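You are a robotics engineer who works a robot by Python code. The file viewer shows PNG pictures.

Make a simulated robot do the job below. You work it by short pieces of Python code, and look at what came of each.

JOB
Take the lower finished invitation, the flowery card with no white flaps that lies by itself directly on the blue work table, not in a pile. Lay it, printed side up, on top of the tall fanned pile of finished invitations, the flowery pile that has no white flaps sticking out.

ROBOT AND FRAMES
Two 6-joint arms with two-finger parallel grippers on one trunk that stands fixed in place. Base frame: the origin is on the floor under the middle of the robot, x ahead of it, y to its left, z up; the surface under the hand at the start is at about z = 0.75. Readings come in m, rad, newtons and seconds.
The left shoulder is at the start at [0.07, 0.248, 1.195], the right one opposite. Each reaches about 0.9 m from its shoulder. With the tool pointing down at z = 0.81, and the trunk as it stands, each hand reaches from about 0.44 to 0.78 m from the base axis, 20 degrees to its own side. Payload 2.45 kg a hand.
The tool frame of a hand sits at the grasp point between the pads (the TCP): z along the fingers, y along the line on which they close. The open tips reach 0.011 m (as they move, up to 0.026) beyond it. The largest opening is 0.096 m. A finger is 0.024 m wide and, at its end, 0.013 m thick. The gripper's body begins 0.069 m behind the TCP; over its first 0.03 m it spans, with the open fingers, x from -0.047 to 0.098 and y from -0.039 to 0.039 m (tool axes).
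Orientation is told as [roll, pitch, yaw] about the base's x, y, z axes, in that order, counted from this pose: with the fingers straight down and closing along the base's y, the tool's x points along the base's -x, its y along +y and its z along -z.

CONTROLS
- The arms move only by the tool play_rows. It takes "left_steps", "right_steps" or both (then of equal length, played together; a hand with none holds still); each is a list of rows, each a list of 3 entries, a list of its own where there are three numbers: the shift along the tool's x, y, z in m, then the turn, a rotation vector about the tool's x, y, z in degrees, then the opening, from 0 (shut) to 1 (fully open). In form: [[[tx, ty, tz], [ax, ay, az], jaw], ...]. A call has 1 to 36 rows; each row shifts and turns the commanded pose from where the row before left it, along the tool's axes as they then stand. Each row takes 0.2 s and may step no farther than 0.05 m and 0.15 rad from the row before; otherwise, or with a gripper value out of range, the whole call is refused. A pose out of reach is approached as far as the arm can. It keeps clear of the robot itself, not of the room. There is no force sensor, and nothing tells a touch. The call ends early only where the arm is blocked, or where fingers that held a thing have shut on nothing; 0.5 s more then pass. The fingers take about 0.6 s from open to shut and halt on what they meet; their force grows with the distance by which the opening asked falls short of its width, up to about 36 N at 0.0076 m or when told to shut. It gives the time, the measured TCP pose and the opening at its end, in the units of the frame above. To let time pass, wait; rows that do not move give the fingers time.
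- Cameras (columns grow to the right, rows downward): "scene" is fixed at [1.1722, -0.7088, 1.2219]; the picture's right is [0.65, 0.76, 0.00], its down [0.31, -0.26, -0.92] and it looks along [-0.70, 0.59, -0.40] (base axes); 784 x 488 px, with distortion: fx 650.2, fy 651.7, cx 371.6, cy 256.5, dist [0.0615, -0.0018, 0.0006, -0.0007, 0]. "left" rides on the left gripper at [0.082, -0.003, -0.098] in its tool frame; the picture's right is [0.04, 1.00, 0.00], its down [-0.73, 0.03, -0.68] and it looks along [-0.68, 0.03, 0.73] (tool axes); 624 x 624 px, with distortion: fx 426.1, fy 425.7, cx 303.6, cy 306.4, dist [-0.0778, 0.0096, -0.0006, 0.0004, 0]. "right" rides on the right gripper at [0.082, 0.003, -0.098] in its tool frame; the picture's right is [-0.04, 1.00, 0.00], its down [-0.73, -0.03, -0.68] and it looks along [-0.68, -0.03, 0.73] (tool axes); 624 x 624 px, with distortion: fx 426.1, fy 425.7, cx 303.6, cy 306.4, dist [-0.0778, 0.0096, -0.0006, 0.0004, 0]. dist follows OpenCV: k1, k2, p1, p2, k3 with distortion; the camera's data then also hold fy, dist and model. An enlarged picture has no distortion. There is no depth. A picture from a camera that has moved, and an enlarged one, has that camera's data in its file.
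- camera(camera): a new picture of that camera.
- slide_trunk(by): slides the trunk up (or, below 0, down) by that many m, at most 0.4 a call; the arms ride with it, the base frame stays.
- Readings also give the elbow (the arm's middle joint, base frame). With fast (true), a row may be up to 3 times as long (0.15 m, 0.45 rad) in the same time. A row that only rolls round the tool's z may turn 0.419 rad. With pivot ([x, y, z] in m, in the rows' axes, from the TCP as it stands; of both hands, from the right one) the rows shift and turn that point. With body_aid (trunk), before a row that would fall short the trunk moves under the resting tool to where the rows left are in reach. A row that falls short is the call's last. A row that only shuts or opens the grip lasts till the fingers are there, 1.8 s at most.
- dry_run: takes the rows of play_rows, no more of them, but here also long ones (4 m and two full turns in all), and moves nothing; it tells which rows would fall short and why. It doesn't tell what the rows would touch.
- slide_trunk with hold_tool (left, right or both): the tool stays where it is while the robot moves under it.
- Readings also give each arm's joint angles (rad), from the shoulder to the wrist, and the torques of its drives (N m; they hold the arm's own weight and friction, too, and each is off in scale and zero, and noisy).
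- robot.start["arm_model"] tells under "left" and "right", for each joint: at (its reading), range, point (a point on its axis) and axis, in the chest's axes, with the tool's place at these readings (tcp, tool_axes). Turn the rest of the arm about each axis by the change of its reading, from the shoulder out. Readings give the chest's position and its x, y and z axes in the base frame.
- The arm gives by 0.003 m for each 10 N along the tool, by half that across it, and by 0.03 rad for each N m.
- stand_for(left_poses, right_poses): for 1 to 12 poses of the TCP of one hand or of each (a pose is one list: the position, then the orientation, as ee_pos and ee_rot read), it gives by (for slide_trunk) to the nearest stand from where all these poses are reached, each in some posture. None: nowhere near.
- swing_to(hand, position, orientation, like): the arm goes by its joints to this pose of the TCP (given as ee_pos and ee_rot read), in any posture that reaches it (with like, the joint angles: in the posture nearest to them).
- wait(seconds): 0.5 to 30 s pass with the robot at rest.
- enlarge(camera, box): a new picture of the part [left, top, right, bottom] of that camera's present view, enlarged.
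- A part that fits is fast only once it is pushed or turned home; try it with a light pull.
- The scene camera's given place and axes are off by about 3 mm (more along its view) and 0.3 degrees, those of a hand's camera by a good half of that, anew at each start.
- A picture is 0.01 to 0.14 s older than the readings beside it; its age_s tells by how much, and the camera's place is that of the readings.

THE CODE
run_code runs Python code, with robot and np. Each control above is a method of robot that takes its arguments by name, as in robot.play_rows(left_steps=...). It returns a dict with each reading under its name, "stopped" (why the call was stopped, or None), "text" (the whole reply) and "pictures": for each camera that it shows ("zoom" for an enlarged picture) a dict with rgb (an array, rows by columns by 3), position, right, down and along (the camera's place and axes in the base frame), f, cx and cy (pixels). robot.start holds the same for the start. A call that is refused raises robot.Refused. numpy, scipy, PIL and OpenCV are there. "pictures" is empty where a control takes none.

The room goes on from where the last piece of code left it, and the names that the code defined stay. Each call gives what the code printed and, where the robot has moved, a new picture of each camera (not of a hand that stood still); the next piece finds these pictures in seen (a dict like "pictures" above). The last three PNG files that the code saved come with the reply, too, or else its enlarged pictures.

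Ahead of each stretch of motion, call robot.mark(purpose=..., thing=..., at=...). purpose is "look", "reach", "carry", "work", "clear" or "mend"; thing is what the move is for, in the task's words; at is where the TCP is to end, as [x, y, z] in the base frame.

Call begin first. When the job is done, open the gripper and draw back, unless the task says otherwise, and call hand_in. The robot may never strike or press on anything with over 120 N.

Request:
begin()

```text
The code runs in /workdir/runs/start0.
time_s: 0.0
left_ee_pos: [0.6797, 0.2485, 1.0088]
left_ee_rot: [0.001, -0.001, 0.001]
left_gripper_width: 0.096
left_joint angles: [2.147, 0.0, 0.0, 1.19, 0.0, -0.951, 0.0]
left_joint torques: [26.31, -1.84, 0.76, -6.88, -0.25, -0.09, -0.03]
left_elbow: [0.4049, 0.2467, 1.3748]
right_ee_pos: [0.6606, -0.0966, 1.0087]
right_ee_rot: [0.001, 0.001, 0.001]
right_gripper_width: 0.0964
right_joint angles: [2.168, -0.293, 0.0, 1.19, 0.199, -0.962, 0.131]
right_joint torques: [21.07, 4.3, -0.29, -2.91, 0.75, 0.0, -0.01]
right_elbow: [0.3866, -0.1407, 1.3711]
trunk travel left (down, up): [-0.679, 0.161]
chest position: [0.0048, 0.0002, 1.1953]
chest axes: [[1.0, 0.0, -0.0049], [0.0, 1.0, -0.0006], [0.0049, 0.0006, 1.0]]
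at 0 s; pictures: scene, right, left
```

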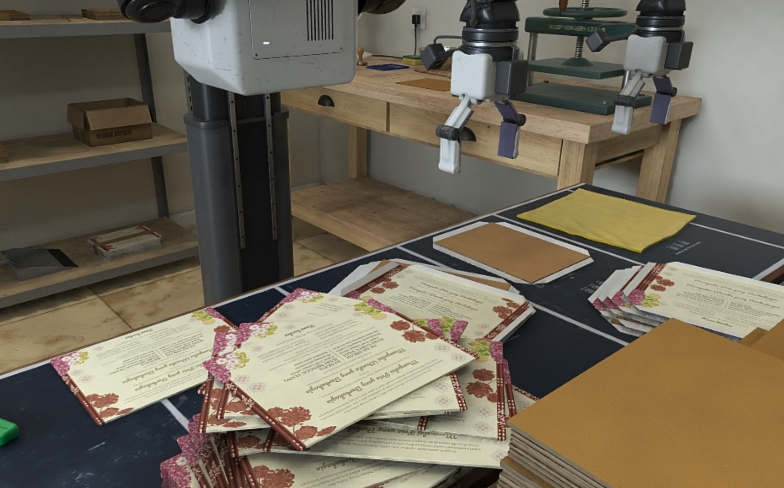

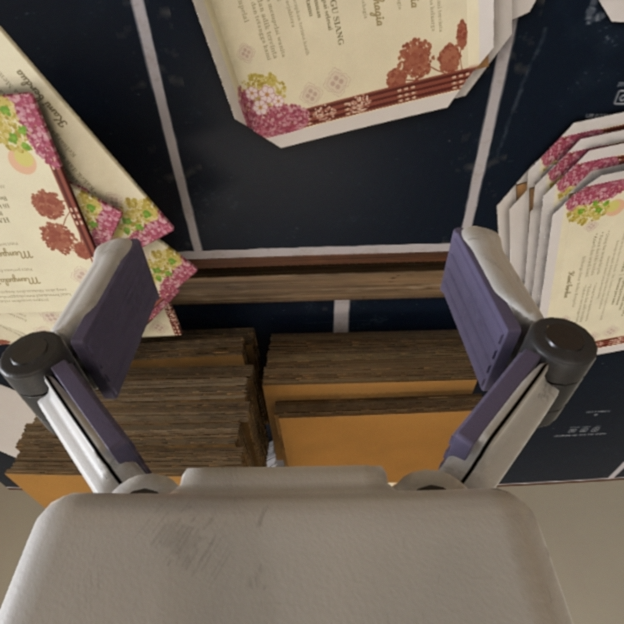

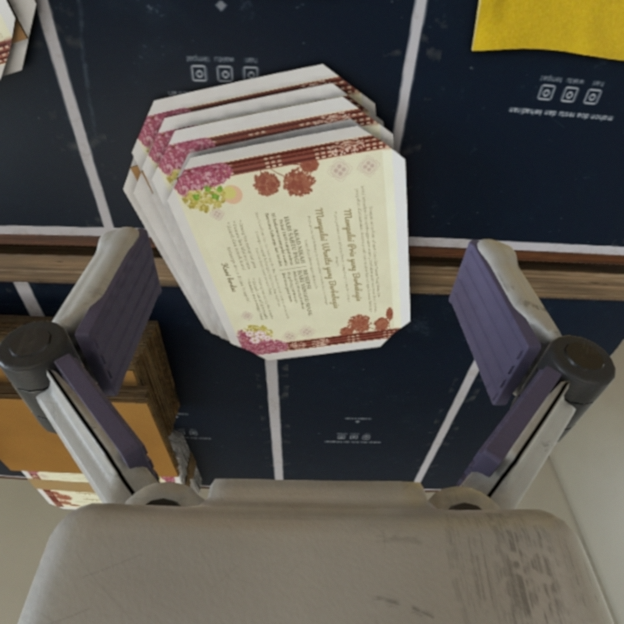

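```python
print(robot.start.keys())
print(robot.start['arm_model'])
for k,v in robot.start['pictures'].items():
    print(k,{a:b for a,b in v.items() if a!='rgb'})
z1=robot.enlarge(camera='scene',box=[20,270,280,450])
z2=robot.enlarge(camera='scene',box=[140,250,560,488])
print(z1['text'])
print({a:b for a,b in z1['pictures']['zoom'].items() if a!='rgb'}, z1['pictures']['zoom']['rgb'].shape)
```

```text
dict_keys(['stopped', 'text', 'time_s', 'left_ee_pos', 'left_ee_rot', 'left_gripper_width', 'left_joint angles', 'left_joint torques', 'left_elbow', 'right_ee_pos', 'right_ee_rot', 'right_gripper_width', 'right_joint angles', 'right_joint torques', 'right_elbow', 'trunk travel left (down, up)', 'chest position', 'chest axes', 'pictures', 'arm_model'])
{'left': {'at': [2.14623, 0.00017, 0.0, 1.19101, 0.0, -0.95103, -0.00017], 'range': [[-1.15192, 2.96706], [-0.40143, 2.56563], [0.0, 0.0], [0.03491, 2.51327], [-2.86234, 2.86234], [-2.00713, 2.00713], [-3.00197, 3.00197]], 'point': [[0.0641, 0.1752, 0.0007], [0.0641, 0.2475, 0.0007], [0.1584, 0.2475, 0.0625], [0.3954, 0.2474, 0.1808], [0.4947, 0.2474, 0.1491], [0.6681, 0.2475, 0.0278], [0.6686, 0.2476, -0.0272]], 'axis': [[0.0, -1.0, -0.0006], [-0.5483, -0.0005, 0.8363], [0.0, 0.0, 0.0], [-0.0001, 1.0, 0.0006], [-0.8192, -0.0004, 0.5735], [0.0001, -1.0, -0.0005], [-0.0091, -0.0005, 1.0]], 'slides': [False, False, False, False, False, False, False], 'tcp': [0.67, 0.2476, -0.1788], 'tool_axes': [[-1.0, 0.0, -0.0091], [0.0, 1.0, 0.0005], [0.0091, 0.0005, -1.0]]}, 'right': {'at': [2.16805, -0.29374, 0.0, 1.19084, 0.19827, -0.96237, 0.13177], 'range': [[-1.15192, 2.96706], [-0.40143, 2.56563], [0.0, 0.0], [0.03491, 2.51327], [-2.86234, 2.86234], [-2.00713, 2.00713], [-3.00197, 3.00197]], 'point': [[0.0641, -0.1767, 0.0005], [0.0641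, -0.249, 0.0004], [0.153, -0.2164, 0.0616], [0.3781, -0.1403, 0.1787], [0.4758, -0.1212, 0.1476], [0.649, -0.0984, 0.0282], [0.6495, -0.0984, -0.0268]], 'axis': [[0.0, -1.0, -0.0006], [0.5664, 0.0005, -0.8241], [0.0, 0.0, 0.0], [-0.2386, 0.9573, -0.1634], [0.8186, 0.1077, -0.5642], [0.131, -0.9914, 0.0007], [0.009, 0.0005, -1.0]], 'slides': [False, False, False, False, False, False, False], 'tcp': [0.6509, -0.0983, -0.1784], 'tool_axes': [[-1.0, 0.0003, -0.009], [0.0003, 1.0, 0.0005], [0.009, 0.0005, -1.0]]}}
scene {'position': array([ 1.1722, -0.7088,  1.2219]), 'right': array([0.6483, 0.7614, 0.    ]), 'down': array([ 0.3067, -0.2611, -0.9153]), 'along': array([-0.6969,  0.5934, -0.4027]), 'f': 650.2, 'cx': 371.6, 'cy': 256.5, 'fy': 651.7, 'dist': array([ 0.0615, -0.0018,  0.0006, -0.0007,  0.    ]), 'model': 'radial', 'age_s': 0.095}
right {'position': array([ 0.5786, -0.0931,  1.1072]), 'right': array([ 4.130e-02,  9.992e-01, -5.000e-04]), 'down': array([ 0.7338, -0.03  ,  0.6787]), 'along': array([ 0.6782, -0.0285, -0.7344]), 'f': 426.1, 'cx': 303.6, 'cy': 306.4, 'fy': 425.7, 'dist': array([-0.0778,  0.0096, -0.0006,  0.0004,  0.    ]), 'model': 'radial', 'age_s': 0.021}
left {'position': array([0.5988, 0.2478, 1.1067]), 'right': array([-4.090e-02,  9.992e-01, -9.000e-04]), 'down': array([0.7341, 0.0306, 0.6783]), 'along': array([ 0.6778,  0.027 , -0.7348]), 'f': 426.1, 'cx': 303.6, 'cy': 306.4, 'fy': 425.7, 'dist': array([-0.0778,  0.0096, -0.0006,  0.0004,  0.    ]), 'model': 'radial', 'age_s': 0.028}
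2.74 times; it has an f, cx and cy of its own
{'position': array([ 1.1722, -0.7088,  1.2219]), 'right': array([0.6483, 0.7614, 0.    ]), 'down': array([ 0.3067, -0.2611, -0.9153]), 'along': array([-0.6969,  0.5934, -0.4027]), 'f': 1779.2, 'cx': 988.7, 'cy': -36.1, 'age_s': 0.095} (488, 784, 3)
at 0 s; pictures: 002_zoom.png, 003_zoom.png
```

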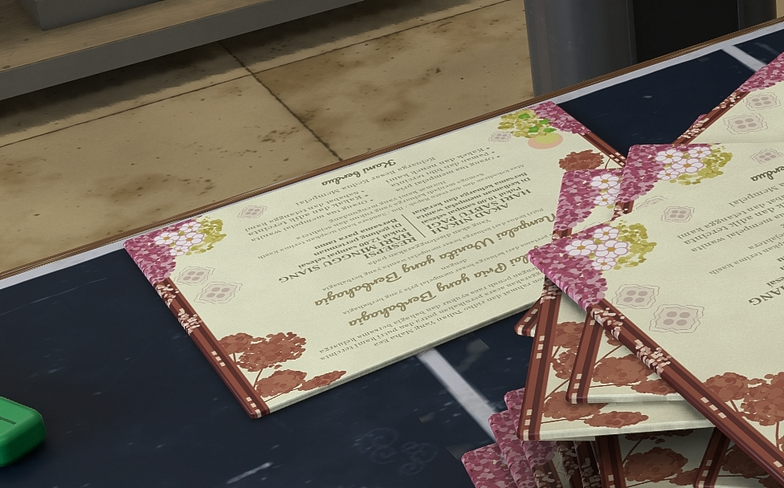

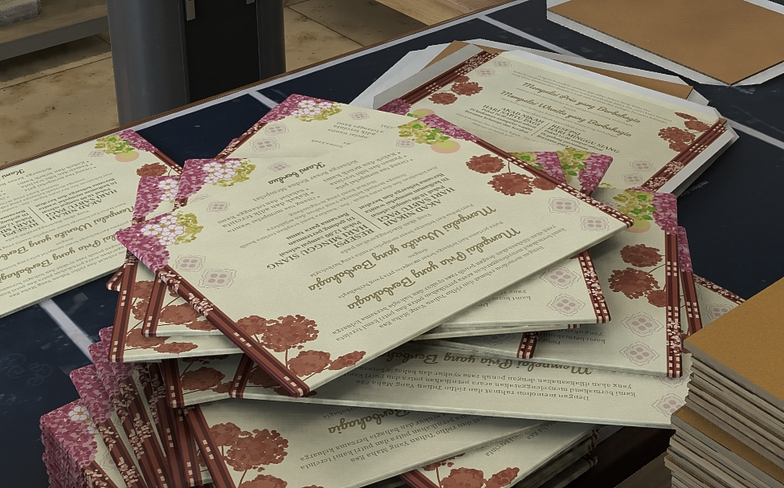

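```python
import cv2
from PIL import Image
from scipy.spatial.transform import Rotation as Rot
def ray(c,u,v):
    fy=c.get('fy',c['f'])
    if 'dist' in c and c['dist'] is not None:
        K=np.array([[c['f'],0,c['cx']],[0,fy,c['cy']],[0,0,1]])
        x,y=cv2.undistortPoints(np.array([[[u,v]]],float),K,np.array(c['dist'])).ravel()
    else:
        x,y=(u-c['cx'])/c['f'],(v-c['cy'])/fy
    d=x*np.array(c['right'])+y*np.array(c['down'])+np.array(c['along'])
    return np.array(c['position']),d/np.linalg.norm(d)
def onz(c,u,v,z):
    p,d=ray(c,u,v); return p+d*(z-p[2])/d[2]
def proj(c,P):
    q=np.array(P)-c['position']; x=q@c['right']/(q@c['along']); y=q@c['down']/(q@c['along'])
    if 'dist' in c:
        k1,k2,p1,p2,k3=c['dist']; r2=x*x+y*y; s=1+k1*r2+k2*r2*r2
        x,y=x*s+2*p1*x*y+p2*(r2+2*x*x), y*s+p1*(r2+2*y*y)+2*p2*x*y
    return np.array([c['cx']+c['f']*x,c['cy']+c.get('fy',c['f'])*y])
def tri(*obs):
    A=np.zeros((3,3));b=np.zeros(3);rs=[]
    for c,u,v in obs:
        p,d=ray(c,u,v);M=np.eye(3)-np.outer(d,d);A+=M;b+=M@p;rs.append((p,M))
    X=np.linalg.solve(A,b);return X,[np.linalg.norm(M@(X-p)) for p,M in rs]
np.set_printoptions(precision=4,suppress=True)
Z1=z1['pictures']['zoom'];Z2=z2['pictures']['zoom'];S0=robot.start['pictures']['scene'];R0=robot.start['pictures']['right'];L0=robot.start['pictures']['left']
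for uv in [(124,241),(550,100),(254,417),(528,307),(0,277),(784,23)]:
    print(uv,onz(Z1,*uv,0.753))
for z in (0.8,0.85,0.88,0.9):
    P=[onz(Z2,*uv,z) for uv in [(115,234),(430,114),(632,221),(304,397)]]
    print(z,P,[np.linalg.norm(P[i]-P[(i+1)%4]) for i in range(4)])
a=robot.enlarge(camera='scene',box=[30,335,160,435])
b=robot.enlarge(camera='scene',box=[160,275,290,355])
c=robot.enlarge(camera='right',box=[0,60,280,340])
```

```text
(124, 241) [ 0.343  -0.5517  0.753 ]
(550, 100) [ 0.3456 -0.3262  0.753 ]
(254, 417) [ 0.5184 -0.5521  0.753 ]
(528, 307) [ 0.52   -0.4288  0.753 ]
(0, 277) [ 0.3378 -0.6054  0.753 ]
(784, 23) [ 0.348  -0.1706  0.753 ]
0.8 [array([ 0.5492, -0.4385,  0.8   ]), array([ 0.5531, -0.1832,  0.8   ]), array([ 0.749 , -0.1807,  0.8   ]), array([ 0.7505, -0.4355,  0.8   ])] [np.float64(0.2553533428319531), np.float64(0.19588036029135755), np.float64(0.25482955710508454), np.float64(0.20129357734593395)]
0.85 [array([ 0.6231, -0.4705,  0.85  ]), array([ 0.6265, -0.2454,  0.85  ]), array([ 0.7992, -0.2433,  0.85  ]), array([ 0.8005, -0.4679,  0.85  ])] [np.float64(0.22509103626262947), np.float64(0.17266628583160898), np.float64(0.22462932516563383), np.float64(0.17743797443695877)]
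0.88 [array([ 0.6674, -0.4897,  0.88  ]), array([ 0.6705, -0.2828,  0.88  ]), array([ 0.8293, -0.2808,  0.88  ]), array([ 0.8305, -0.4873,  0.88  ])] [np.float64(0.2069336523210353), np.float64(0.15873784115575995), np.float64(0.20650918600196344), np.float64(0.16312461269157355)]
0.9 [array([ 0.6969, -0.5025,  0.9   ]), array([ 0.6999, -0.3077,  0.9   ]), array([ 0.8493, -0.3059,  0.9   ]), array([ 0.8505, -0.5003,  0.9   ])] [np.float64(0.1948287296933057), np.float64(0.14945221137186052), np.float64(0.1944290932261832), np.float64(0.15358237152798346)]
at 0 s; pictures: 004_zoom.png, 005_zoom.png, 006_zoom.png
```

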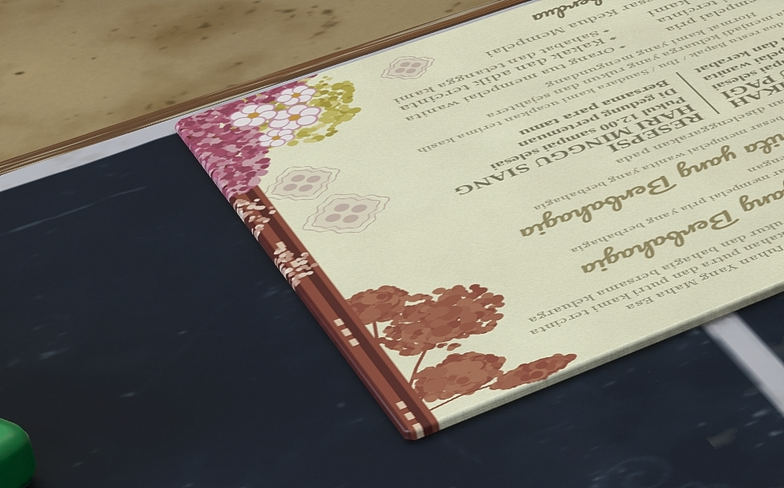

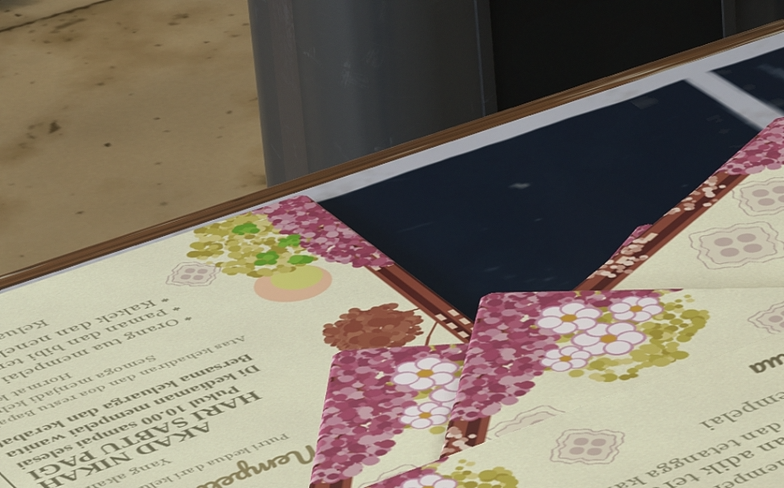

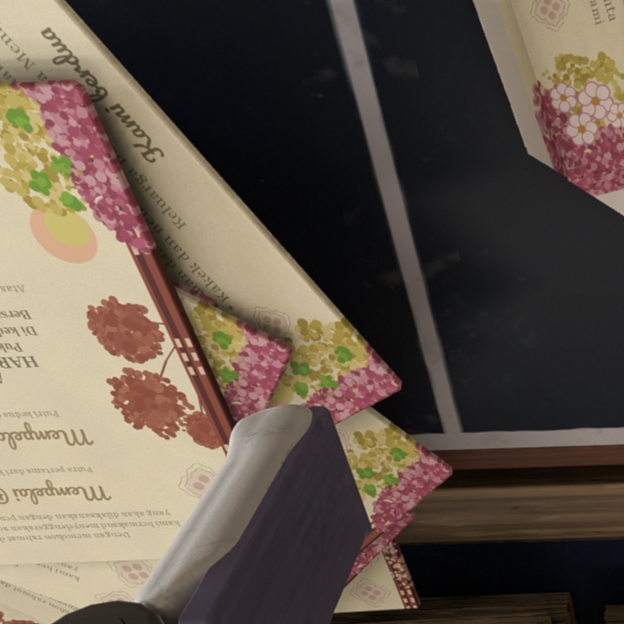

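```python
A=a['pictures']['zoom'];B=b['pictures']['zoom'];C=c['pictures']['zoom']
print(tri((Z2,431,114),(C,84,81)))
print(tri((Z2,613,156),(C,402,386)))
print(tri((Z2,676,194),(C,453,469)))
print(tri((Z2,556,152),(C,292,347)))
for uv in [(175,121),(409,432),(784,287),(470,28)]: print('card',onz(A,*uv,0.753))
for uv in [(412,440),(784,294)]: print('card bottom',onz(A,*uv,0.75))
for uv in [(0,160),(0,176),(0,191),(505,0),(560,0)]: print('edge',onz(A,*uv,0.75))
for uv in [(305,195),(0,293),(470,320)]: print('card',onz(B,*uv,0.753))
for uv in [(0,274),(0,288),(784,19),(784,33),(784,48)]: print('edge',onz(B,*uv,0.75))
def topview(c,z,x0,x1,y0,y1,res=0.001):
    xs=np.arange(x1,x0,-res);ys=np.arange(y1,y0,-res)
    X,Y=np.meshgrid(xs,ys,indexing='ij');P=np.stack([X,Y,np.full_like(X,z)],-1)
    uv=proj(c,P)
    return cv2.remap(c['rgb'],uv[0].astype('f4'),uv[1].astype('f4'),cv2.INTER_CUBIC)
Image.fromarray(topview(S0,0.75,0.2,1.0,-0.8,0.7,0.00125)).save('top.png')
d=robot.enlarge(camera='scene',box=[0,350,130,470])
Image.fromarray(d['pictures']['zoom']['rgb']).save('d.png')
e=robot.enlarge(camera='scene',box=[390,0,590,190])
Image.fromarray(e['pictures']['zoom']['rgb']).save('e.png')
```

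```text
(array([ 0.6374, -0.2512,  0.8556]), [np.float64(0.0020982553420521256), np.float64(0.0020982553420521625)])
(array([ 0.7393, -0.1926,  0.8474]), [np.float64(0.00039262032917812556), np.float64(0.0003926203291783095)])
(array([ 0.7835, -0.1857,  0.8375]), [np.float64(0.0010236848777054157), np.float64(0.00102368487770539)])
(array([ 0.7196, -0.2227,  0.8528]), [np.float64(4.085470727427261e-05), np.float64(4.085470727411074e-05)])
card [ 0.3432 -0.5521  0.753 ]
card [ 0.5163 -0.5517  0.753 ]
card [ 0.5195 -0.4609  0.753 ]
card [ 0.3466 -0.4739  0.753 ]
card bottom [ 0.5155 -0.5512  0.75  ]
card bottom [ 0.5181 -0.4606  0.75  ]
edge [ 0.3277 -0.5922  0.75  ]
edge [ 0.3359 -0.5943  0.75  ]
edge [ 0.3434 -0.5962  0.75  ]
edge [ 0.3324 -0.4589  0.75  ]
edge [ 0.3427 -0.4468  0.75  ]
card [ 0.3469 -0.3264  0.753 ]
card [ 0.3446 -0.4055  0.753 ]
card [ 0.4287 -0.3265  0.753 ]
edge [ 0.3304 -0.3996  0.75  ]
edge [ 0.337  -0.4025  0.75  ]
edge [ 0.3342 -0.1746  0.75  ]
edge [ 0.3416 -0.1795  0.75  ]
edge [ 0.3494 -0.1848  0.75  ]
at 0 s; pictures: top.png, d.png, e.png
```

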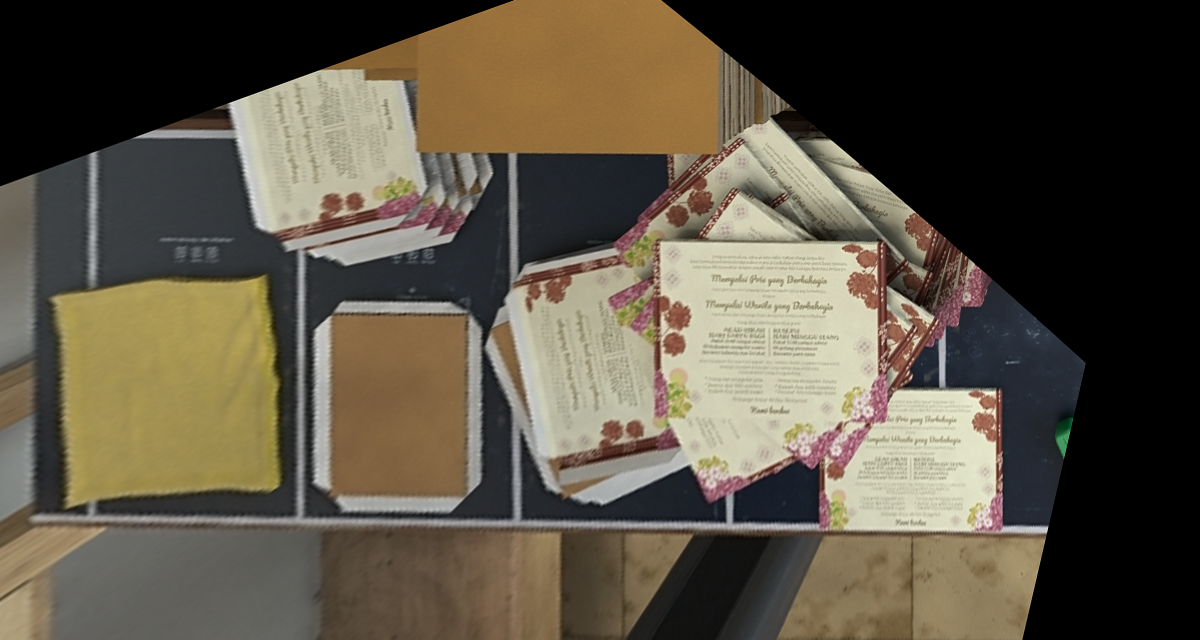

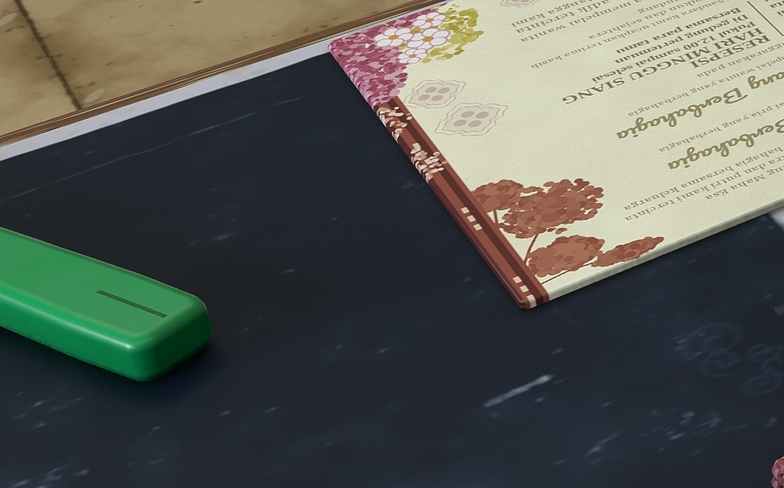

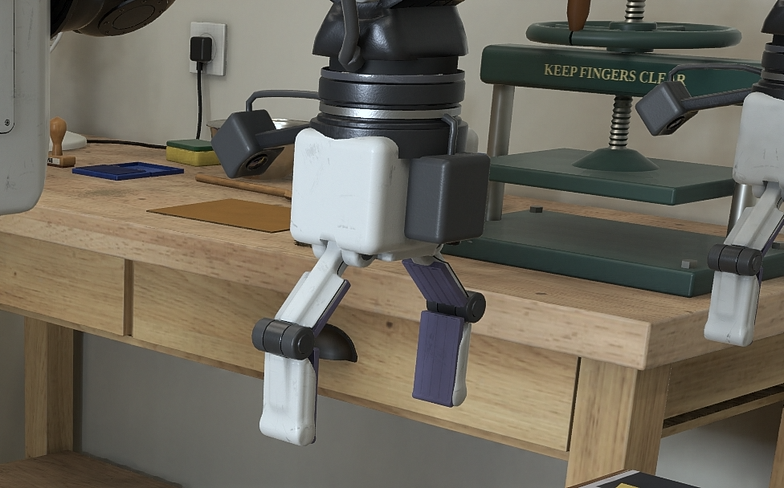

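```python
def grid(img,x0,x1,y0,y1,res,step=0.05):
    img=np.ascontiguousarray(img)
    for x in np.arange(np.ceil(x0/step)*step,x1,step):
        r=int(round((x1-x)/res));cv2.line(img,(0,r),(img.shape[1],r),(0,255,255),1);cv2.putText(img,'%.2f'%x,(2,r-2),0,0.4,(255,255,0),1)
    for y in np.arange(np.ceil(y0/step)*step,y1,step):
        cc=int(round((y1-y)/res));cv2.line(img,(cc,0),(cc,img.shape[0]),(0,255,255),1);cv2.putText(img,'%.2f'%y,(cc+2,12),0,0.4,(255,255,0),1)
    return img
bx=(0.52,0.92,-0.58,-0.14,0.0005)
Image.fromarray(grid(topview(Z2,0.854,*bx),*bx)).save('top.png')
bx=(0.55,0.90,-0.25,0.55,0.0007)
im=np.vstack([grid(topview(cc,0.75,*bx),*bx) for cc in (S0,)]+[grid(np.maximum(topview(R0,0.75,*bx),topview(L0,0.75,*bx)),*bx)])
Image.fromarray(im).save('t2.png')
f=robot.enlarge(camera='scene',box=[560,210,720,310]);F=f['pictures']['zoom']
Image.fromarray(F['rgb']).save('f.png')
```

```text
at 0 s; pictures: top.png, t2.png, f.png
```

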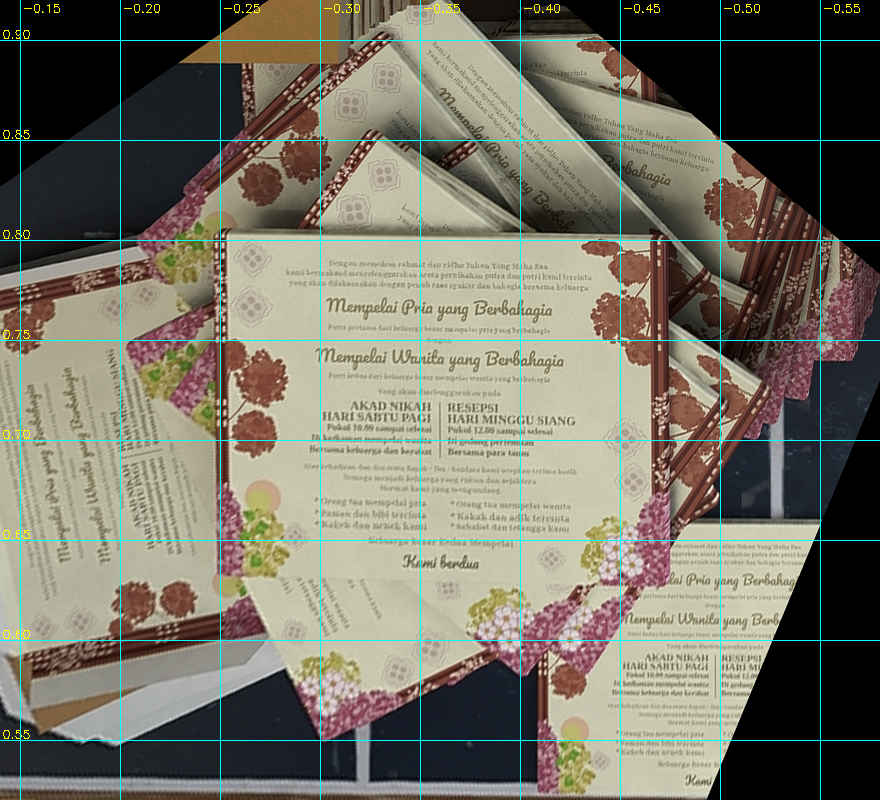

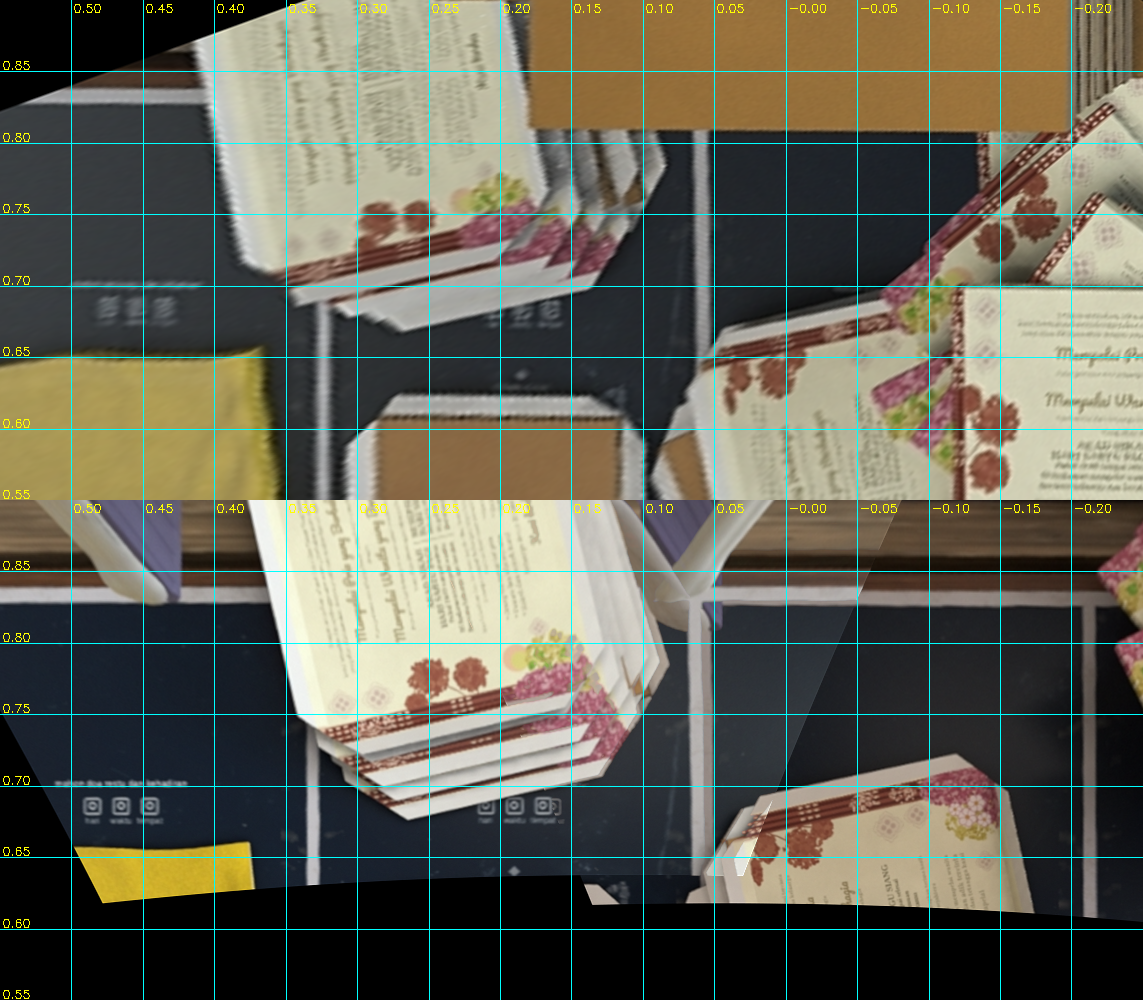

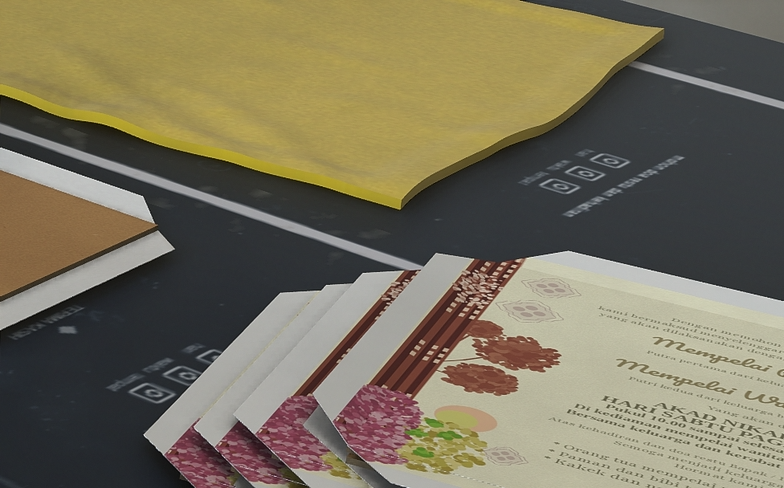

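```python
print(tri((F,67,330),(L0,221,5)));print(tri((F,150,393),(L0,199,74)));print(tri((F,556,186),(L0,547,92)))
from scipy.optimize import least_squares
M=robot.start['arm_model']['right']
CH=np.array(robot.start['chest position']);CA=np.array(robot.start['chest axes']).T
def fk(q,ch=None):
    ch=CH if ch is None else ch
    R=np.eye(3);t=np.zeros(3);pts=[]
    for i in range(7):
        ax=np.array(M['axis'][i]);p=np.array(M['point'][i]);pts.append(ch+CA@(R@p+t))
        Ri=Rot.from_rotvec(ax*(q[i]-M['at'][i])).as_matrix()
        t=t+R@(p-Ri@p);R=R@Ri
    return ch+CA@(R@np.array(M['tcp'])+t),CA@R@np.array(M['tool_axes']).T,pts
q0=np.array(robot.start['right_joint angles']);print(fk(q0))
idx=[0,1,3,4,5,6];rg=np.array(M['range'])[idx]
def ik(P,R,qi,ch=None):
    def res(x):
        q=np.zeros(7);q[idx]=x;p,r,_=fk(q,ch)
        return np.r_[p-P,0.3*Rot.from_matrix(R.T@r).as_rotvec(),1e-4*(x-qi[idx])]
    s=least_squares(res,np.clip(qi[idx],rg[:,0]+1e-4,rg[:,1]-1e-4),bounds=(rg[:,0],rg[:,1]))
    q=np.zeros(7);q[idx]=s.x;return q,np.linalg.norm(s.fun[:6])
def Rp(p,yaw=0,side=-1):
    p=np.radians(p);z=np.array([np.cos(p),0,-np.sin(p)]);x=np.array([0,side,0.]);y=np.cross(z,x)
    return Rot.from_euler('z',yaw,degrees=True).as_matrix()@np.c_[x,y,z]
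RD=np.diag([-1.,1,-1])
def rpy2R(r): return Rot.from_euler('xyz',r).as_matrix()@RD
def R2rpy(R): return Rot.from_matrix(R@RD.T).as_euler('xyz')
def slerp(Ra,Rb,s): return Ra@Rot.from_rotvec(s*Rot.from_matrix(Ra.T@Rb).as_rotvec()).as_matrix()
P0=np.array(robot.start['right_ee_pos']);Rs=rpy2R(robot.start['right_ee_rot'])
for gy,py in [(-0.44,-0.36),(-0.53,-0.475)]:
    W=[(P0,Rs),(np.array([0.353,-0.44,0.84]),Rp(60)),(np.array([0.353,-0.44,0.738]),Rp(60)),(np.array([0.303,-0.44,0.738]),Rp(60)),(np.array([0.29,gy,0.752]),Rp(0)),(np.array([0.33,gy,0.89]),Rp(0)),(np.array([0.6,py,0.86]),Rp(0))]
    q=q0.copy()
    for (Pa,Ra),(Pb,Rb) in zip(W[:-1],W[1:]):
        for s in (0.25,0.5,0.75,1):
            q,e=ik(Pa+(Pb-Pa)*s,slerp(Ra,Rb,s),q);print(np.round(q,2),round(e,4),'elbow',fk(q)[2][3].round(2))
        print()
```

```text
(array([0.6387, 0.1892, 0.7483]), [np.float64(0.0022163349677462854), np.float64(0.0022163349677463877)])
(array([0.685 , 0.1685, 0.7488]), [np.float64(0.0028259648181410122), np.float64(0.0028259648181411926)])
(array([0.6837, 0.4452, 0.7474]), [np.float64(0.0032886359317355843), np.float64(0.0032886359317355006)])
(array([ 0.6553, -0.0982,  1.014 ]), array([[-1.    ,  0.0004,  0.0051],
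       [ 0.0004,  1.    ,  0.0012],
       [-0.0051,  0.0012, -1.    ]]), [array([ 0.0689, -0.1765,  1.1956]), array([ 0.0689, -0.2488,  1.1955]), array([ 0.1581, -0.2162,  1.2563]), array([ 0.3839, -0.1403,  1.3723]), array([ 0.4814, -0.1212,  1.3408]), array([ 0.6541, -0.0985,  1.2206]), array([ 0.6544, -0.0984,  1.1656])])
[ 2.3  -0.23  0.    1.72  0.12 -0.46 -0.3 ] 0.0 elbow [ 0.36 -0.16  1.41]
[ 2.3  -0.01  0.    2.13 -2.26 -0.13  1.49] 0.0 elbow [ 0.37 -0.24  1.42]
[ 2.22  0.54  0.    2.38 -2.82 -0.66  1.17] 0.0 elbow [ 0.34 -0.44  1.37]
[ 2.38  1.57  0.    2.38 -2.76 -0.88 -0.26] 0.0219 elbow [ 0.09 -0.62  1.17]

[ 2.3   1.57  0.    2.33 -2.84 -0.8  -0.21] 0.009 elbow [ 0.09 -0.62  1.17]
[ 2.4   1.8   0.    2.28 -2.73 -0.82 -0.53] 0.0 elbow [ 0.03 -0.61  1.11]
[ 2.49  2.02  0.    2.22 -2.68 -0.88 -0.79] 0.0 elbow [-0.   -0.59  1.05]
[ 2.54  2.15  0.    2.16 -2.67 -0.9  -0.94] 0.0 elbow [-0.02 -0.56  1.01]

[ 2.48  2.12  0.    2.18 -2.71 -0.86 -0.87] 0.0 elbow [-0.03 -0.57  1.02]
[ 2.42  2.08  0.    2.2  -2.75 -0.83 -0.8 ] 0.0 elbow [-0.03 -0.58  1.04]
[ 2.36  2.03  0.    2.22 -2.81 -0.79 -0.71] 0.0 elbow [-0.03 -0.59  1.05]
[ 2.3   2.    0.    2.23 -2.86 -0.77 -0.64] 0.0018 elbow [-0.03 -0.59  1.07]

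[ 2.38  2.17  0.    2.11 -2.86 -0.56 -0.83] 0.0549 elbow [-0.05 -0.56  1.02]
[ 2.38  2.36  0.    1.86 -2.86 -0.01 -1.09] 0.0878 elbow [-0.09 -0.51  0.98]
[ 2.21  2.41  0.    1.96 -1.89  0.45 -2.18] 0.0 elbow [-0.14 -0.5   1.  ]
[ 2.29  2.55  0.    1.78 -2.41  0.68 -1.76] 0.0 elbow [-0.14 -0.46  0.97]

[ 2.24  2.46  0.    1.9  -2.22  0.66 -1.91] 0.0 elbow [-0.14 -0.49  0.99]
[ 2.19  2.35  0.    2.02 -2.    0.69 -2.07] 0.0 elbow [-0.13 -0.52  1.02]
[ 2.13  2.21  0.    2.12 -1.79  0.77 -2.22] 0.0 elbow [-0.11 -0.55  1.05]
[ 2.04  2.01  0.    2.22 -1.6   0.94 -2.32] 0.0 elbow [-0.06 -0.59  1.1 ]

[ 2.38  2.27  0.    2.18 -1.47  0.56 -2.55] 0.0 elbow [-0.07 -0.54  1.  ]
[ 2.66  2.49  0.    2.09 -1.16  0.31 -2.97] 0.0 elbow [-0.04 -0.48  0.92]
[ 2.85  2.57  0.    1.93 -1.16  0.15 -3.  ] 0.0281 elbow [ 0.01 -0.45  0.88]
[ 2.97  2.57  0.    1.81 -1.14  0.03 -3.  ] 0.0703 elbow [ 0.04 -0.45  0.88]

[ 2.3  -0.23  0.    1.72  0.12 -0.46 -0.3 ] 0.0 elbow [ 0.36 -0.16  1.41]
[ 2.3  -0.01  0.    2.13 -2.26 -0.13  1.49] 0.0 elbow [ 0.37 -0.24  1.42]
[ 2.22  0.54  0.    2.38 -2.82 -0.66  1.17] 0.0 elbow [ 0.34 -0.44  1.37]
[ 2.38  1.57  0.    2.38 -2.76 -0.88 -0.26] 0.0219 elbow [ 0.09 -0.62  1.17]

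[ 2.3   1.57  0.    2.33 -2.84 -0.8  -0.21] 0.009 elbow [ 0.09 -0.62  1.17]
[ 2.4   1.8   0.    2.28 -2.73 -0.82 -0.53] 0.0 elbow [ 0.03 -0.61  1.11]
[ 2.49  2.02  0.    2.22 -2.68 -0.88 -0.79] 0.0 elbow [-0.   -0.59  1.05]
[ 2.54  2.15  0.    2.16 -2.67 -0.9  -0.94] 0.0 elbow [-0.02 -0.56  1.01]

[ 2.48  2.12  0.    2.18 -2.71 -0.86 -0.87] 0.0 elbow [-0.03 -0.57  1.02]
[ 2.42  2.08  0.    2.2  -2.75 -0.83 -0.8 ] 0.0 elbow [-0.03 -0.58  1.04]
[ 2.36  2.03  0.    2.22 -2.81 -0.79 -0.71] 0.0 elbow [-0.03 -0.59  1.05]
[ 2.3   2.    0.    2.23 -2.86 -0.77 -0.64] 0.0018 elbow [-0.03 -0.59  1.07]

[ 2.36  2.11  0.    2.05 -2.86 -0.49 -0.79] 0.0575 elbow [-0.04 -0.57  1.04]
[ 2.09  2.08  0.    2.02 -1.24  0.48 -2.51] 0.0 elbow [-0.07 -0.58  1.08]
[ 2.17  2.23  0.    1.83 -1.93  0.59 -1.94] 0.0 elbow [-0.1  -0.55  1.04]
[ 2.29  2.36  0.    1.6  -2.34  0.83 -1.6 ] 0.0 elbow [-0.11 -0.51  1.  ]

[ 2.21  2.24  0.    1.72 -2.14  0.84 -1.73] 0.0 elbow [-0.1  -0.54  1.03]
[ 2.11  2.09  0.    1.83 -1.93  0.92 -1.86] 0.0 elbow [-0.08 -0.57  1.07]
[ 1.95  1.86  0.    1.94 -1.7   1.12 -1.96] 0.0 elbow [-0.02 -0.61  1.13]
[ 1.74  1.57  0.    2.   -1.5   1.44 -2.  ] 0.0147 elbow [ 0.07 -0.62  1.17]

[ 1.72  1.3   0.    1.99 -1.27  1.54 -1.97] 0.0 elbow [ 0.17 -0.61  1.18]
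[ 1.65  1.    0.    1.91 -1.    1.67 -1.86] 0.0 elbow [ 0.27 -0.56  1.18]
[ 1.63  0.79  0.    1.79 -0.79  1.67 -1.73] 0.0 elbow [ 0.34 -0.52  1.18]
[ 1.6   0.62  0.    1.63 -0.62  1.59 -1.6 ] 0.0 elbow [ 0.38 -0.47  1.17]
at 0 s; pictures: none, as the robot has not moved
```

```python
rng=np.random.default_rng(0)
def allik(P,R,dz=0,n=14):
    out=[]
    seeds=[np.array([a,b,0,1.3,c,d,e]) for a,b in [(1.0,0.4),(2.4,2.2)] for c,d in [(0,1.2),(0,-1),(2,1),(-2,1)] for e in (-1.5,1.5)]
    for s in seeds:
        q,e=ik(np.array(P),R,s,CH+[0,0,dz])
        if e<5e-4 and not any(np.abs(q-o).max()<0.05 for o in out): out.append(q)
    return out
import time;t=time.time()
seed=np.array([1.0,0.4,0,1.3,0,1.2,-1.5])
for dz in (0,0.1,0.155):
    ch=CH+[0,0,dz]
    print('dz',dz)
    for nm,P,R in [('drag0',[0.353,-0.44,0.738],Rp(60)),('drag1',[0.303,-0.44,0.738],Rp(60))]+[('grasp y%.2f yaw%d'%(y,w),[0.29,y,0.752],Rp(0,w)) for y in (-0.35,-0.44,-0.53) for w in (-40,-20,0)]+[('lift y%.2f yaw%d'%(y,w),[0.40,y,0.88],Rp(0,w)) for y in (-0.44,-0.53) for w in (-20,0)]+[('place y%.2f yaw%d'%(y,w),[0.6,y,0.858],Rp(0,w)) for y in (-0.36,-0.48) for w in (-20,0)]:
        q,e=ik(np.array(P),R,seed,ch);print('  ',nm,q.round(2),round(e,4),'elbow',fk(q,ch)[2][3].round(2))
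print(time.time()-t)
```

```text
dz 0
   drag0 [ 1.76  0.99  0.    2.16 -0.39  0.82 -2.26] 0.0 elbow [ 0.28 -0.56  1.2 ]
   drag1 [ 1.73  1.15  0.    2.23 -0.44  0.87 -2.4 ] 0.0 elbow [ 0.22 -0.59  1.19]
   grasp y-0.35 yaw-40 [ 1.07 -0.21  0.    1.94  1.17  2.01 -0.85] 0.043 elbow [ 0.38 -0.17  0.99]
   grasp y-0.35 yaw-20 [ 1.12 -0.2   0.    2.    0.92  2.01 -1.  ] 0.1189 elbow [ 0.39 -0.17  1.01]
   grasp y-0.35 yaw0 [ 1.18  0.76  0.    2.06 -1.07  2.01 -2.05] 0.1021 elbow [ 0.31 -0.51  1.06]
   grasp y-0.44 yaw-40 [ 1.07  0.09  0.    1.88  0.87  2.01 -0.96] 0.0648 elbow [ 0.38 -0.28  0.99]
   grasp y-0.44 yaw-20 [ 1.24  0.85  0.    2.03 -0.71  2.01 -1.78] 0.1087 elbow [ 0.29 -0.53  1.08]
   grasp y-0.44 yaw0 [ 1.15  0.88  0.    1.91 -1.08  2.01 -1.91] 0.0684 elbow [ 0.27 -0.54  1.07]
   grasp y-0.53 yaw-40 [ 1.05  0.44  0.    1.74  0.41  2.01 -1.12] 0.0593 elbow [ 0.35 -0.41  1.  ]
   grasp y-0.53 yaw-20 [ 1.16  0.89  0.    1.84 -0.65  2.01 -1.61] 0.0687 elbow [ 0.27 -0.54  1.07]
   grasp y-0.53 yaw0 [ 1.09  0.95  0.    1.7  -1.03  2.01 -1.7 ] 0.0429 elbow [ 0.25 -0.55  1.07]
   lift y-0.44 yaw-20 [ 1.62  0.89  0.    2.26 -0.68  2.01 -1.99] 0.042 elbow [ 0.31 -0.54  1.18]
   lift y-0.44 yaw0 [ 1.53  0.95  0.    2.14 -1.05  1.92 -2.05] 0.0 elbow [ 0.29 -0.55  1.16]
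   lift y-0.53 yaw-20 [ 1.58  1.01  0.    2.09 -0.72  1.96 -1.91] 0.0 elbow [ 0.27 -0.57  1.17]
   lift y-0.53 yaw0 [ 1.74  1.32  0.    1.95 -1.28  1.51 -1.94] 0.0 elbow [ 0.16 -0.61  1.18]
   place y-0.36 yaw-20 [ 1.58  0.12  0.    1.8   0.23  1.78 -1.52] 0.0 elbow [ 0.44 -0.29  1.17]
   place y-0.36 yaw0 [ 1.58  0.33  0.    1.79 -0.34  1.76 -1.64] 0.0 elbow [ 0.42 -0.37  1.17]
   place y-0.48 yaw-20 [ 1.59  0.45  0.    1.7  -0.1   1.68 -1.59] 0.0 elbow [ 0.41 -0.41  1.17]
   place y-0.48 yaw0 [ 1.59  0.63  0.    1.61 -0.63  1.59 -1.6 ] 0.0 elbow [ 0.37 -0.47  1.17]
dz 0.1
   drag0 [ 1.38  0.65  0.    1.87 -0.51  0.96 -1.79] 0.0 elbow [ 0.36 -0.48  1.21]
   drag1 [ 1.31  0.71  0.    1.94 -0.55  1.08 -1.84] 0.0 elbow [ 0.34 -0.49  1.19]
   grasp y-0.35 yaw-40 [ 0.81 -0.09  0.    1.48  0.94  2.01 -1.09] 0.0254 elbow [ 0.32 -0.21  1.02]
   grasp y-0.35 yaw-20 [ 0.73  0.05  0.    1.34  0.44  2.01 -1.29] 0.0779 elbow [ 0.3  -0.27  0.99]
   grasp y-0.35 yaw0 [ 0.65  0.24  0.    1.19 -0.2   2.01 -1.48] 0.0907 elbow [ 0.27 -0.34  0.99]
   grasp y-0.44 yaw-40 [ 0.79  0.13  0.    1.45  0.72  2.01 -1.09] 0.02 elbow [ 0.31 -0.3   1.01]
   grasp y-0.44 yaw-20 [ 0.68  0.26  0.    1.26  0.23  2.01 -1.25] 0.0613 elbow [ 0.27 -0.35  0.99]
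   grasp y-0.44 yaw0 [ 0.63  0.41  0.    1.12 -0.31  2.01 -1.39] 0.0683 elbow [ 0.25 -0.4   1.  ]
   grasp y-0.53 yaw-40 [ 0.77  0.33  0.    1.4   0.5   2.01 -1.08] 0.0 elbow [ 0.29 -0.37  1.02]
   grasp y-0.53 yaw-20 [ 0.66  0.44  0.    1.2   0.08  2.01 -1.19] 0.0304 elbow [ 0.25 -0.41  1.01]
   grasp y-0.53 yaw0 [ 0.55  0.54  0.    0.97 -0.32  2.01 -1.25] 0.0349 elbow [ 0.21 -0.44  1.  ]
   lift y-0.44 yaw-20 [ 1.3   0.49  0.    1.89 -0.17  2.01 -1.54] 0.0574 elbow [ 0.38 -0.43  1.18]
   lift y-0.44 yaw0 [ 1.27  0.7   0.    1.84 -0.8   2.01 -1.78] 0.0255 elbow [ 0.33 -0.49  1.18]
   lift y-0.53 yaw-20 [ 1.26  0.7   0.    1.77 -0.38  2.01 -1.54] 0.0189 elbow [ 0.33 -0.49  1.18]
   lift y-0.53 yaw0 [ 1.21  0.82  0.    1.64 -0.84  1.98 -1.62] 0.0 elbow [ 0.3  -0.52  1.17]
   place y-0.36 yaw-20 [ 1.31  0.09  0.    1.47  0.26  1.71 -1.51] 0.0 elbow [ 0.42 -0.28  1.17]
   place y-0.36 yaw0 [ 1.3   0.25  0.    1.45 -0.25  1.73 -1.54] 0.0 elbow [ 0.41 -0.34  1.17]
   place y-0.48 yaw-20 [ 1.29  0.35  0.    1.36  0.01  1.62 -1.48] 0.0 elbow [ 0.4  -0.38  1.17]
   place y-0.48 yaw0 [ 1.26  0.48  0.    1.27 -0.46  1.61 -1.43] 0.0 elbow [ 0.38 -0.42  1.17]
dz 0.155
   drag0 [ 1.22  0.54  0.    1.68 -0.5   0.97 -1.64] 0.0 elbow [ 0.36 -0.44  1.21]
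   drag1 [ 1.15  0.57  0.    1.74 -0.52  1.09 -1.68] 0.0 elbow [ 0.34 -0.45  1.19]
   grasp y-0.35 yaw-40 [ 0.65 -0.06  0.    1.2   0.83  2.   -1.21] 0.0 elbow [ 0.27 -0.23  1.03]
   grasp y-0.35 yaw-20 [ 0.55  0.06  0.    1.06  0.38  2.01 -1.34] 0.0352 elbow [ 0.24 -0.27  1.01]
   grasp y-0.35 yaw0 [ 0.46  0.18  0.    0.9  -0.1   2.01 -1.45] 0.0432 elbow [ 0.21 -0.32  1.01]
   grasp y-0.44 yaw-40 [ 0.64  0.11  0.    1.19  0.69  1.95 -1.16] 0.0 elbow [ 0.27 -0.29  1.03]
   grasp y-0.44 yaw-20 [ 0.55  0.22  0.    1.06  0.26  2.01 -1.26] 0.0173 elbow [ 0.23 -0.33  1.02]
   grasp y-0.44 yaw0 [ 0.45  0.34  0.    0.88 -0.17  2.01 -1.34] 0.0225 elbow [ 0.2  -0.37  1.02]
   grasp y-0.53 yaw-40 [ 0.61  0.28  0.    1.09  0.55  1.86 -1.14] 0.0 elbow [ 0.25 -0.35  1.04]
   grasp y-0.53 yaw-20 [ 0.52  0.38  0.    0.99  0.16  1.95 -1.18] 0.0 elbow [ 0.22 -0.39  1.03]
   grasp y-0.53 yaw0 [ 0.41  0.47  0.    0.76 -0.19  1.96 -1.21] 0.0 elbow [ 0.17 -0.42  1.03]
   lift y-0.44 yaw-20 [ 1.09  0.34  0.    1.64  0.06  2.01 -1.39] 0.0407 elbow [ 0.37 -0.37  1.16]
   lift y-0.44 yaw0 [ 1.1   0.55  0.    1.62 -0.59  2.01 -1.61] 0.0302 elbow [ 0.34 -0.45  1.18]
   lift y-0.53 yaw-20 [ 1.06  0.55  0.    1.55 -0.15  2.01 -1.38] 0.0093 elbow [ 0.33 -0.44  1.17]
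   lift y-0.53 yaw0 [ 1.02  0.67  0.    1.42 -0.62  2.01 -1.47] 0.0004 elbow [ 0.3  -0.48  1.17]
   place y-0.36 yaw-20 [ 1.15  0.08  0.    1.23  0.28  1.63 -1.52] 0.0 elbow [ 0.4  -0.28  1.17]
   place y-0.36 yaw0 [ 1.14  0.22  0.    1.22 -0.2   1.66 -1.5 ] 0.0 elbow [ 0.39 -0.33  1.17]
   place y-0.48 yaw-20 [ 1.12  0.3   0.    1.11  0.08  1.53 -1.44] 0.0 elbow [ 0.38 -0.36  1.17]
   place y-0.48 yaw0 [ 1.07  0.42  0.    1.   -0.36  1.54 -1.35] 0.0 elbow [ 0.36 -0.4   1.16]
1.6145660877227783
at 0 s; pictures: none, as the robot has not moved
```

```python
g=robot.enlarge(camera='scene',box=[185,305,315,385]);G=g['pictures']['zoom']
h=robot.enlarge(camera='scene',box=[150,370,330,488]);H=h['pictures']['zoom']
i_=robot.enlarge(camera='scene',box=[255,275,405,355]);I=i_['pictures']['zoom']
```

```text
at 0 s; pictures: 010_zoom.png, 011_zoom.png, 012_zoom.png
```

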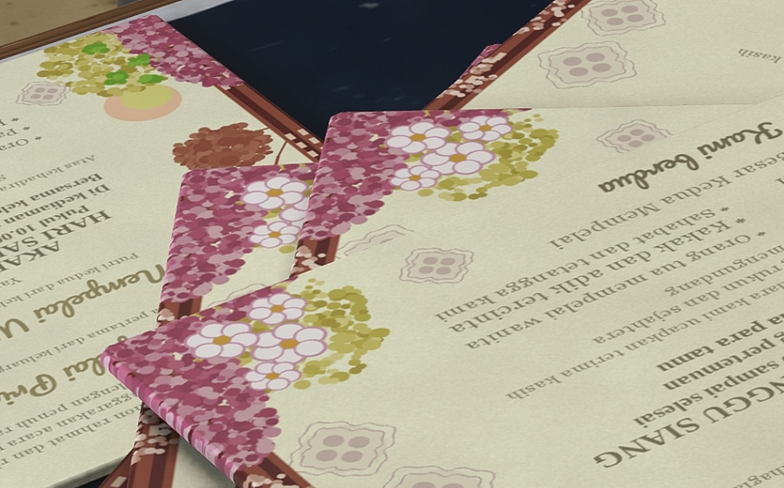

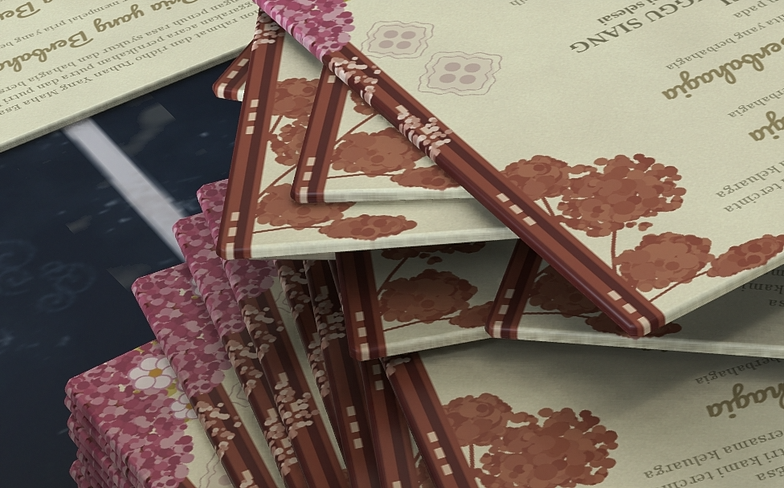

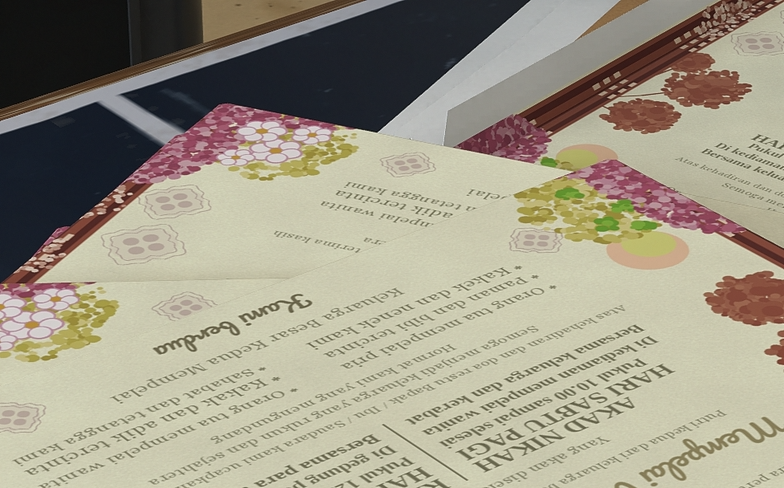

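```python
def rect(p,qq):
    u=(qq-p)[:2];u/=np.linalg.norm(u);v=np.array([-u[1],u[0]]);p=p[:2]
    return np.array([p,p+0.174*u,p+0.174*u+0.225*v,p+0.225*v])
layers=[]
for nm,z,o1,o2 in [('T1',0.852,(G,100,351),(H,634,330)),('T2',0.849,(G,331,112),(H,291,195)),('T3',0.846,(G,181,171),(H,217,251)),('T4',0.843,(I,220,104),(H,213,92))]:
    p=onz(*o1,z);qq=onz(*o2,z);r=rect(p,qq);layers.append(r);print(nm,np.linalg.norm(p-qq).round(4),r.round(3).tolist(),r.mean(0))
cT=layers[0].mean(0)
def sd(pts,r):
    c=r.mean(0);u=r[1]-r[0];v=r[3]-r[0];lu=np.linalg.norm(u);lv=np.linalg.norm(v)
    a=np.abs((pts-c)@u/lu)-lu/2;b=np.abs((pts-c)@v/lv)-lv/2
    return np.hypot(np.maximum(a,0),np.maximum(b,0))+np.minimum(np.maximum(a,b),0)
def r2(a): a=np.radians(a);return np.array([[np.cos(a),-np.sin(a)],[np.sin(a),np.cos(a)]])
fp=np.array([[-s,t] for s in np.linspace(0,0.06,7) for t in np.linspace(-0.012,0.012,5)])
offs=np.array([[x,y] for x in np.arange(-0.1,0.03,0.002) for y in np.arange(-0.08,0.08,0.002)]);offs=offs[np.argsort(np.linalg.norm(offs,axis=1))]
for nm,tip,w in [('mid',(-0.087+0.022,0),0),('right',(-0.087+0.022,-0.09),0),('right-15',(-0.087+0.022,-0.095),-15),('leftdiag',(-0.087+0.02,0.1125-0.026),-52)]:
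    for cy in (-30,-20,-10,0,10,20,30,40):
        f_=(fp@r2(w).T+tip)@r2(cy).T+cT
        pts=f_[None]+offs[:,None]
        dmin=np.min([sd(pts,r).min(1) for r in layers],0)
        k=np.argmax(dmin>0.005);print(nm,cy,offs[k],np.linalg.norm(offs[k]).round(3))
```

```text
T1 0.1735 [[0.625, -0.472], [0.799, -0.471], [0.798, -0.246], [0.624, -0.247]] [ 0.7113 -0.3589]
T2 0.1714 [[0.573, -0.398], [0.712, -0.503], [0.848, -0.323], [0.709, -0.218]] [ 0.7105 -0.3605]
T3 0.1709 [[0.57, -0.428], [0.716, -0.523], [0.838, -0.334], [0.692, -0.239]] [ 0.7041 -0.3808]
T4 0.2379 [[0.531, -0.29], [0.622, -0.439], [0.814, -0.321], [0.723, -0.173]] [ 0.6728 -0.3057]
mid -30 [-0.088 -0.052] 0.102
mid -20 [-0.078 -0.048] 0.092
mid -10 [-0.076 -0.034] 0.083
mid 0 [-0.074 -0.02 ] 0.077
mid 10 [-0.076 -0.004] 0.076
mid 20 [-0.078  0.008] 0.078
mid 30 [-0.082  0.02 ] 0.084
mid 40 [-0.048 -0.066] 0.082
right -30 [-0.038  0.016] 0.041
right -20 [-0.026 -0.042] 0.049
right -10 [-0.026 -0.034] 0.043
right 0 [-0.028 -0.03 ] 0.041
right 10 [-0.022 -0.032] 0.039
right 20 [-0.02  -0.036] 0.041
right 30 [-0.024 -0.04 ] 0.047
right 40 [-0.03  -0.046] 0.055
right-15 -30 [-0.04  -0.008] 0.041
right-15 -20 [-0.026 -0.038] 0.046
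right-15 -10 [-0.02  -0.034] 0.039
right-15 0 [-0.03  -0.024] 0.038
right-15 10 [-0.018 -0.032] 0.037
right-15 20 [-0.022 -0.034] 0.04
right-15 30 [-0.028 -0.038] 0.047
right-15 40 [-0.03  -0.048] 0.057
leftdiag -30 [-0.028  0.056] 0.063
leftdiag -20 [-0.032  0.044] 0.054
leftdiag -10 [-0.026  0.042] 0.049
leftdiag 0 [-0.028  0.042] 0.05
leftdiag 10 [-0.032  0.046] 0.056
leftdiag 20 [-0.036  0.054] 0.065
leftdiag 30 [-0.056 -0.038] 0.068
leftdiag 40 [-0.046 -0.024] 0.052
at 0 s; pictures: none, as the robot has not moved
```

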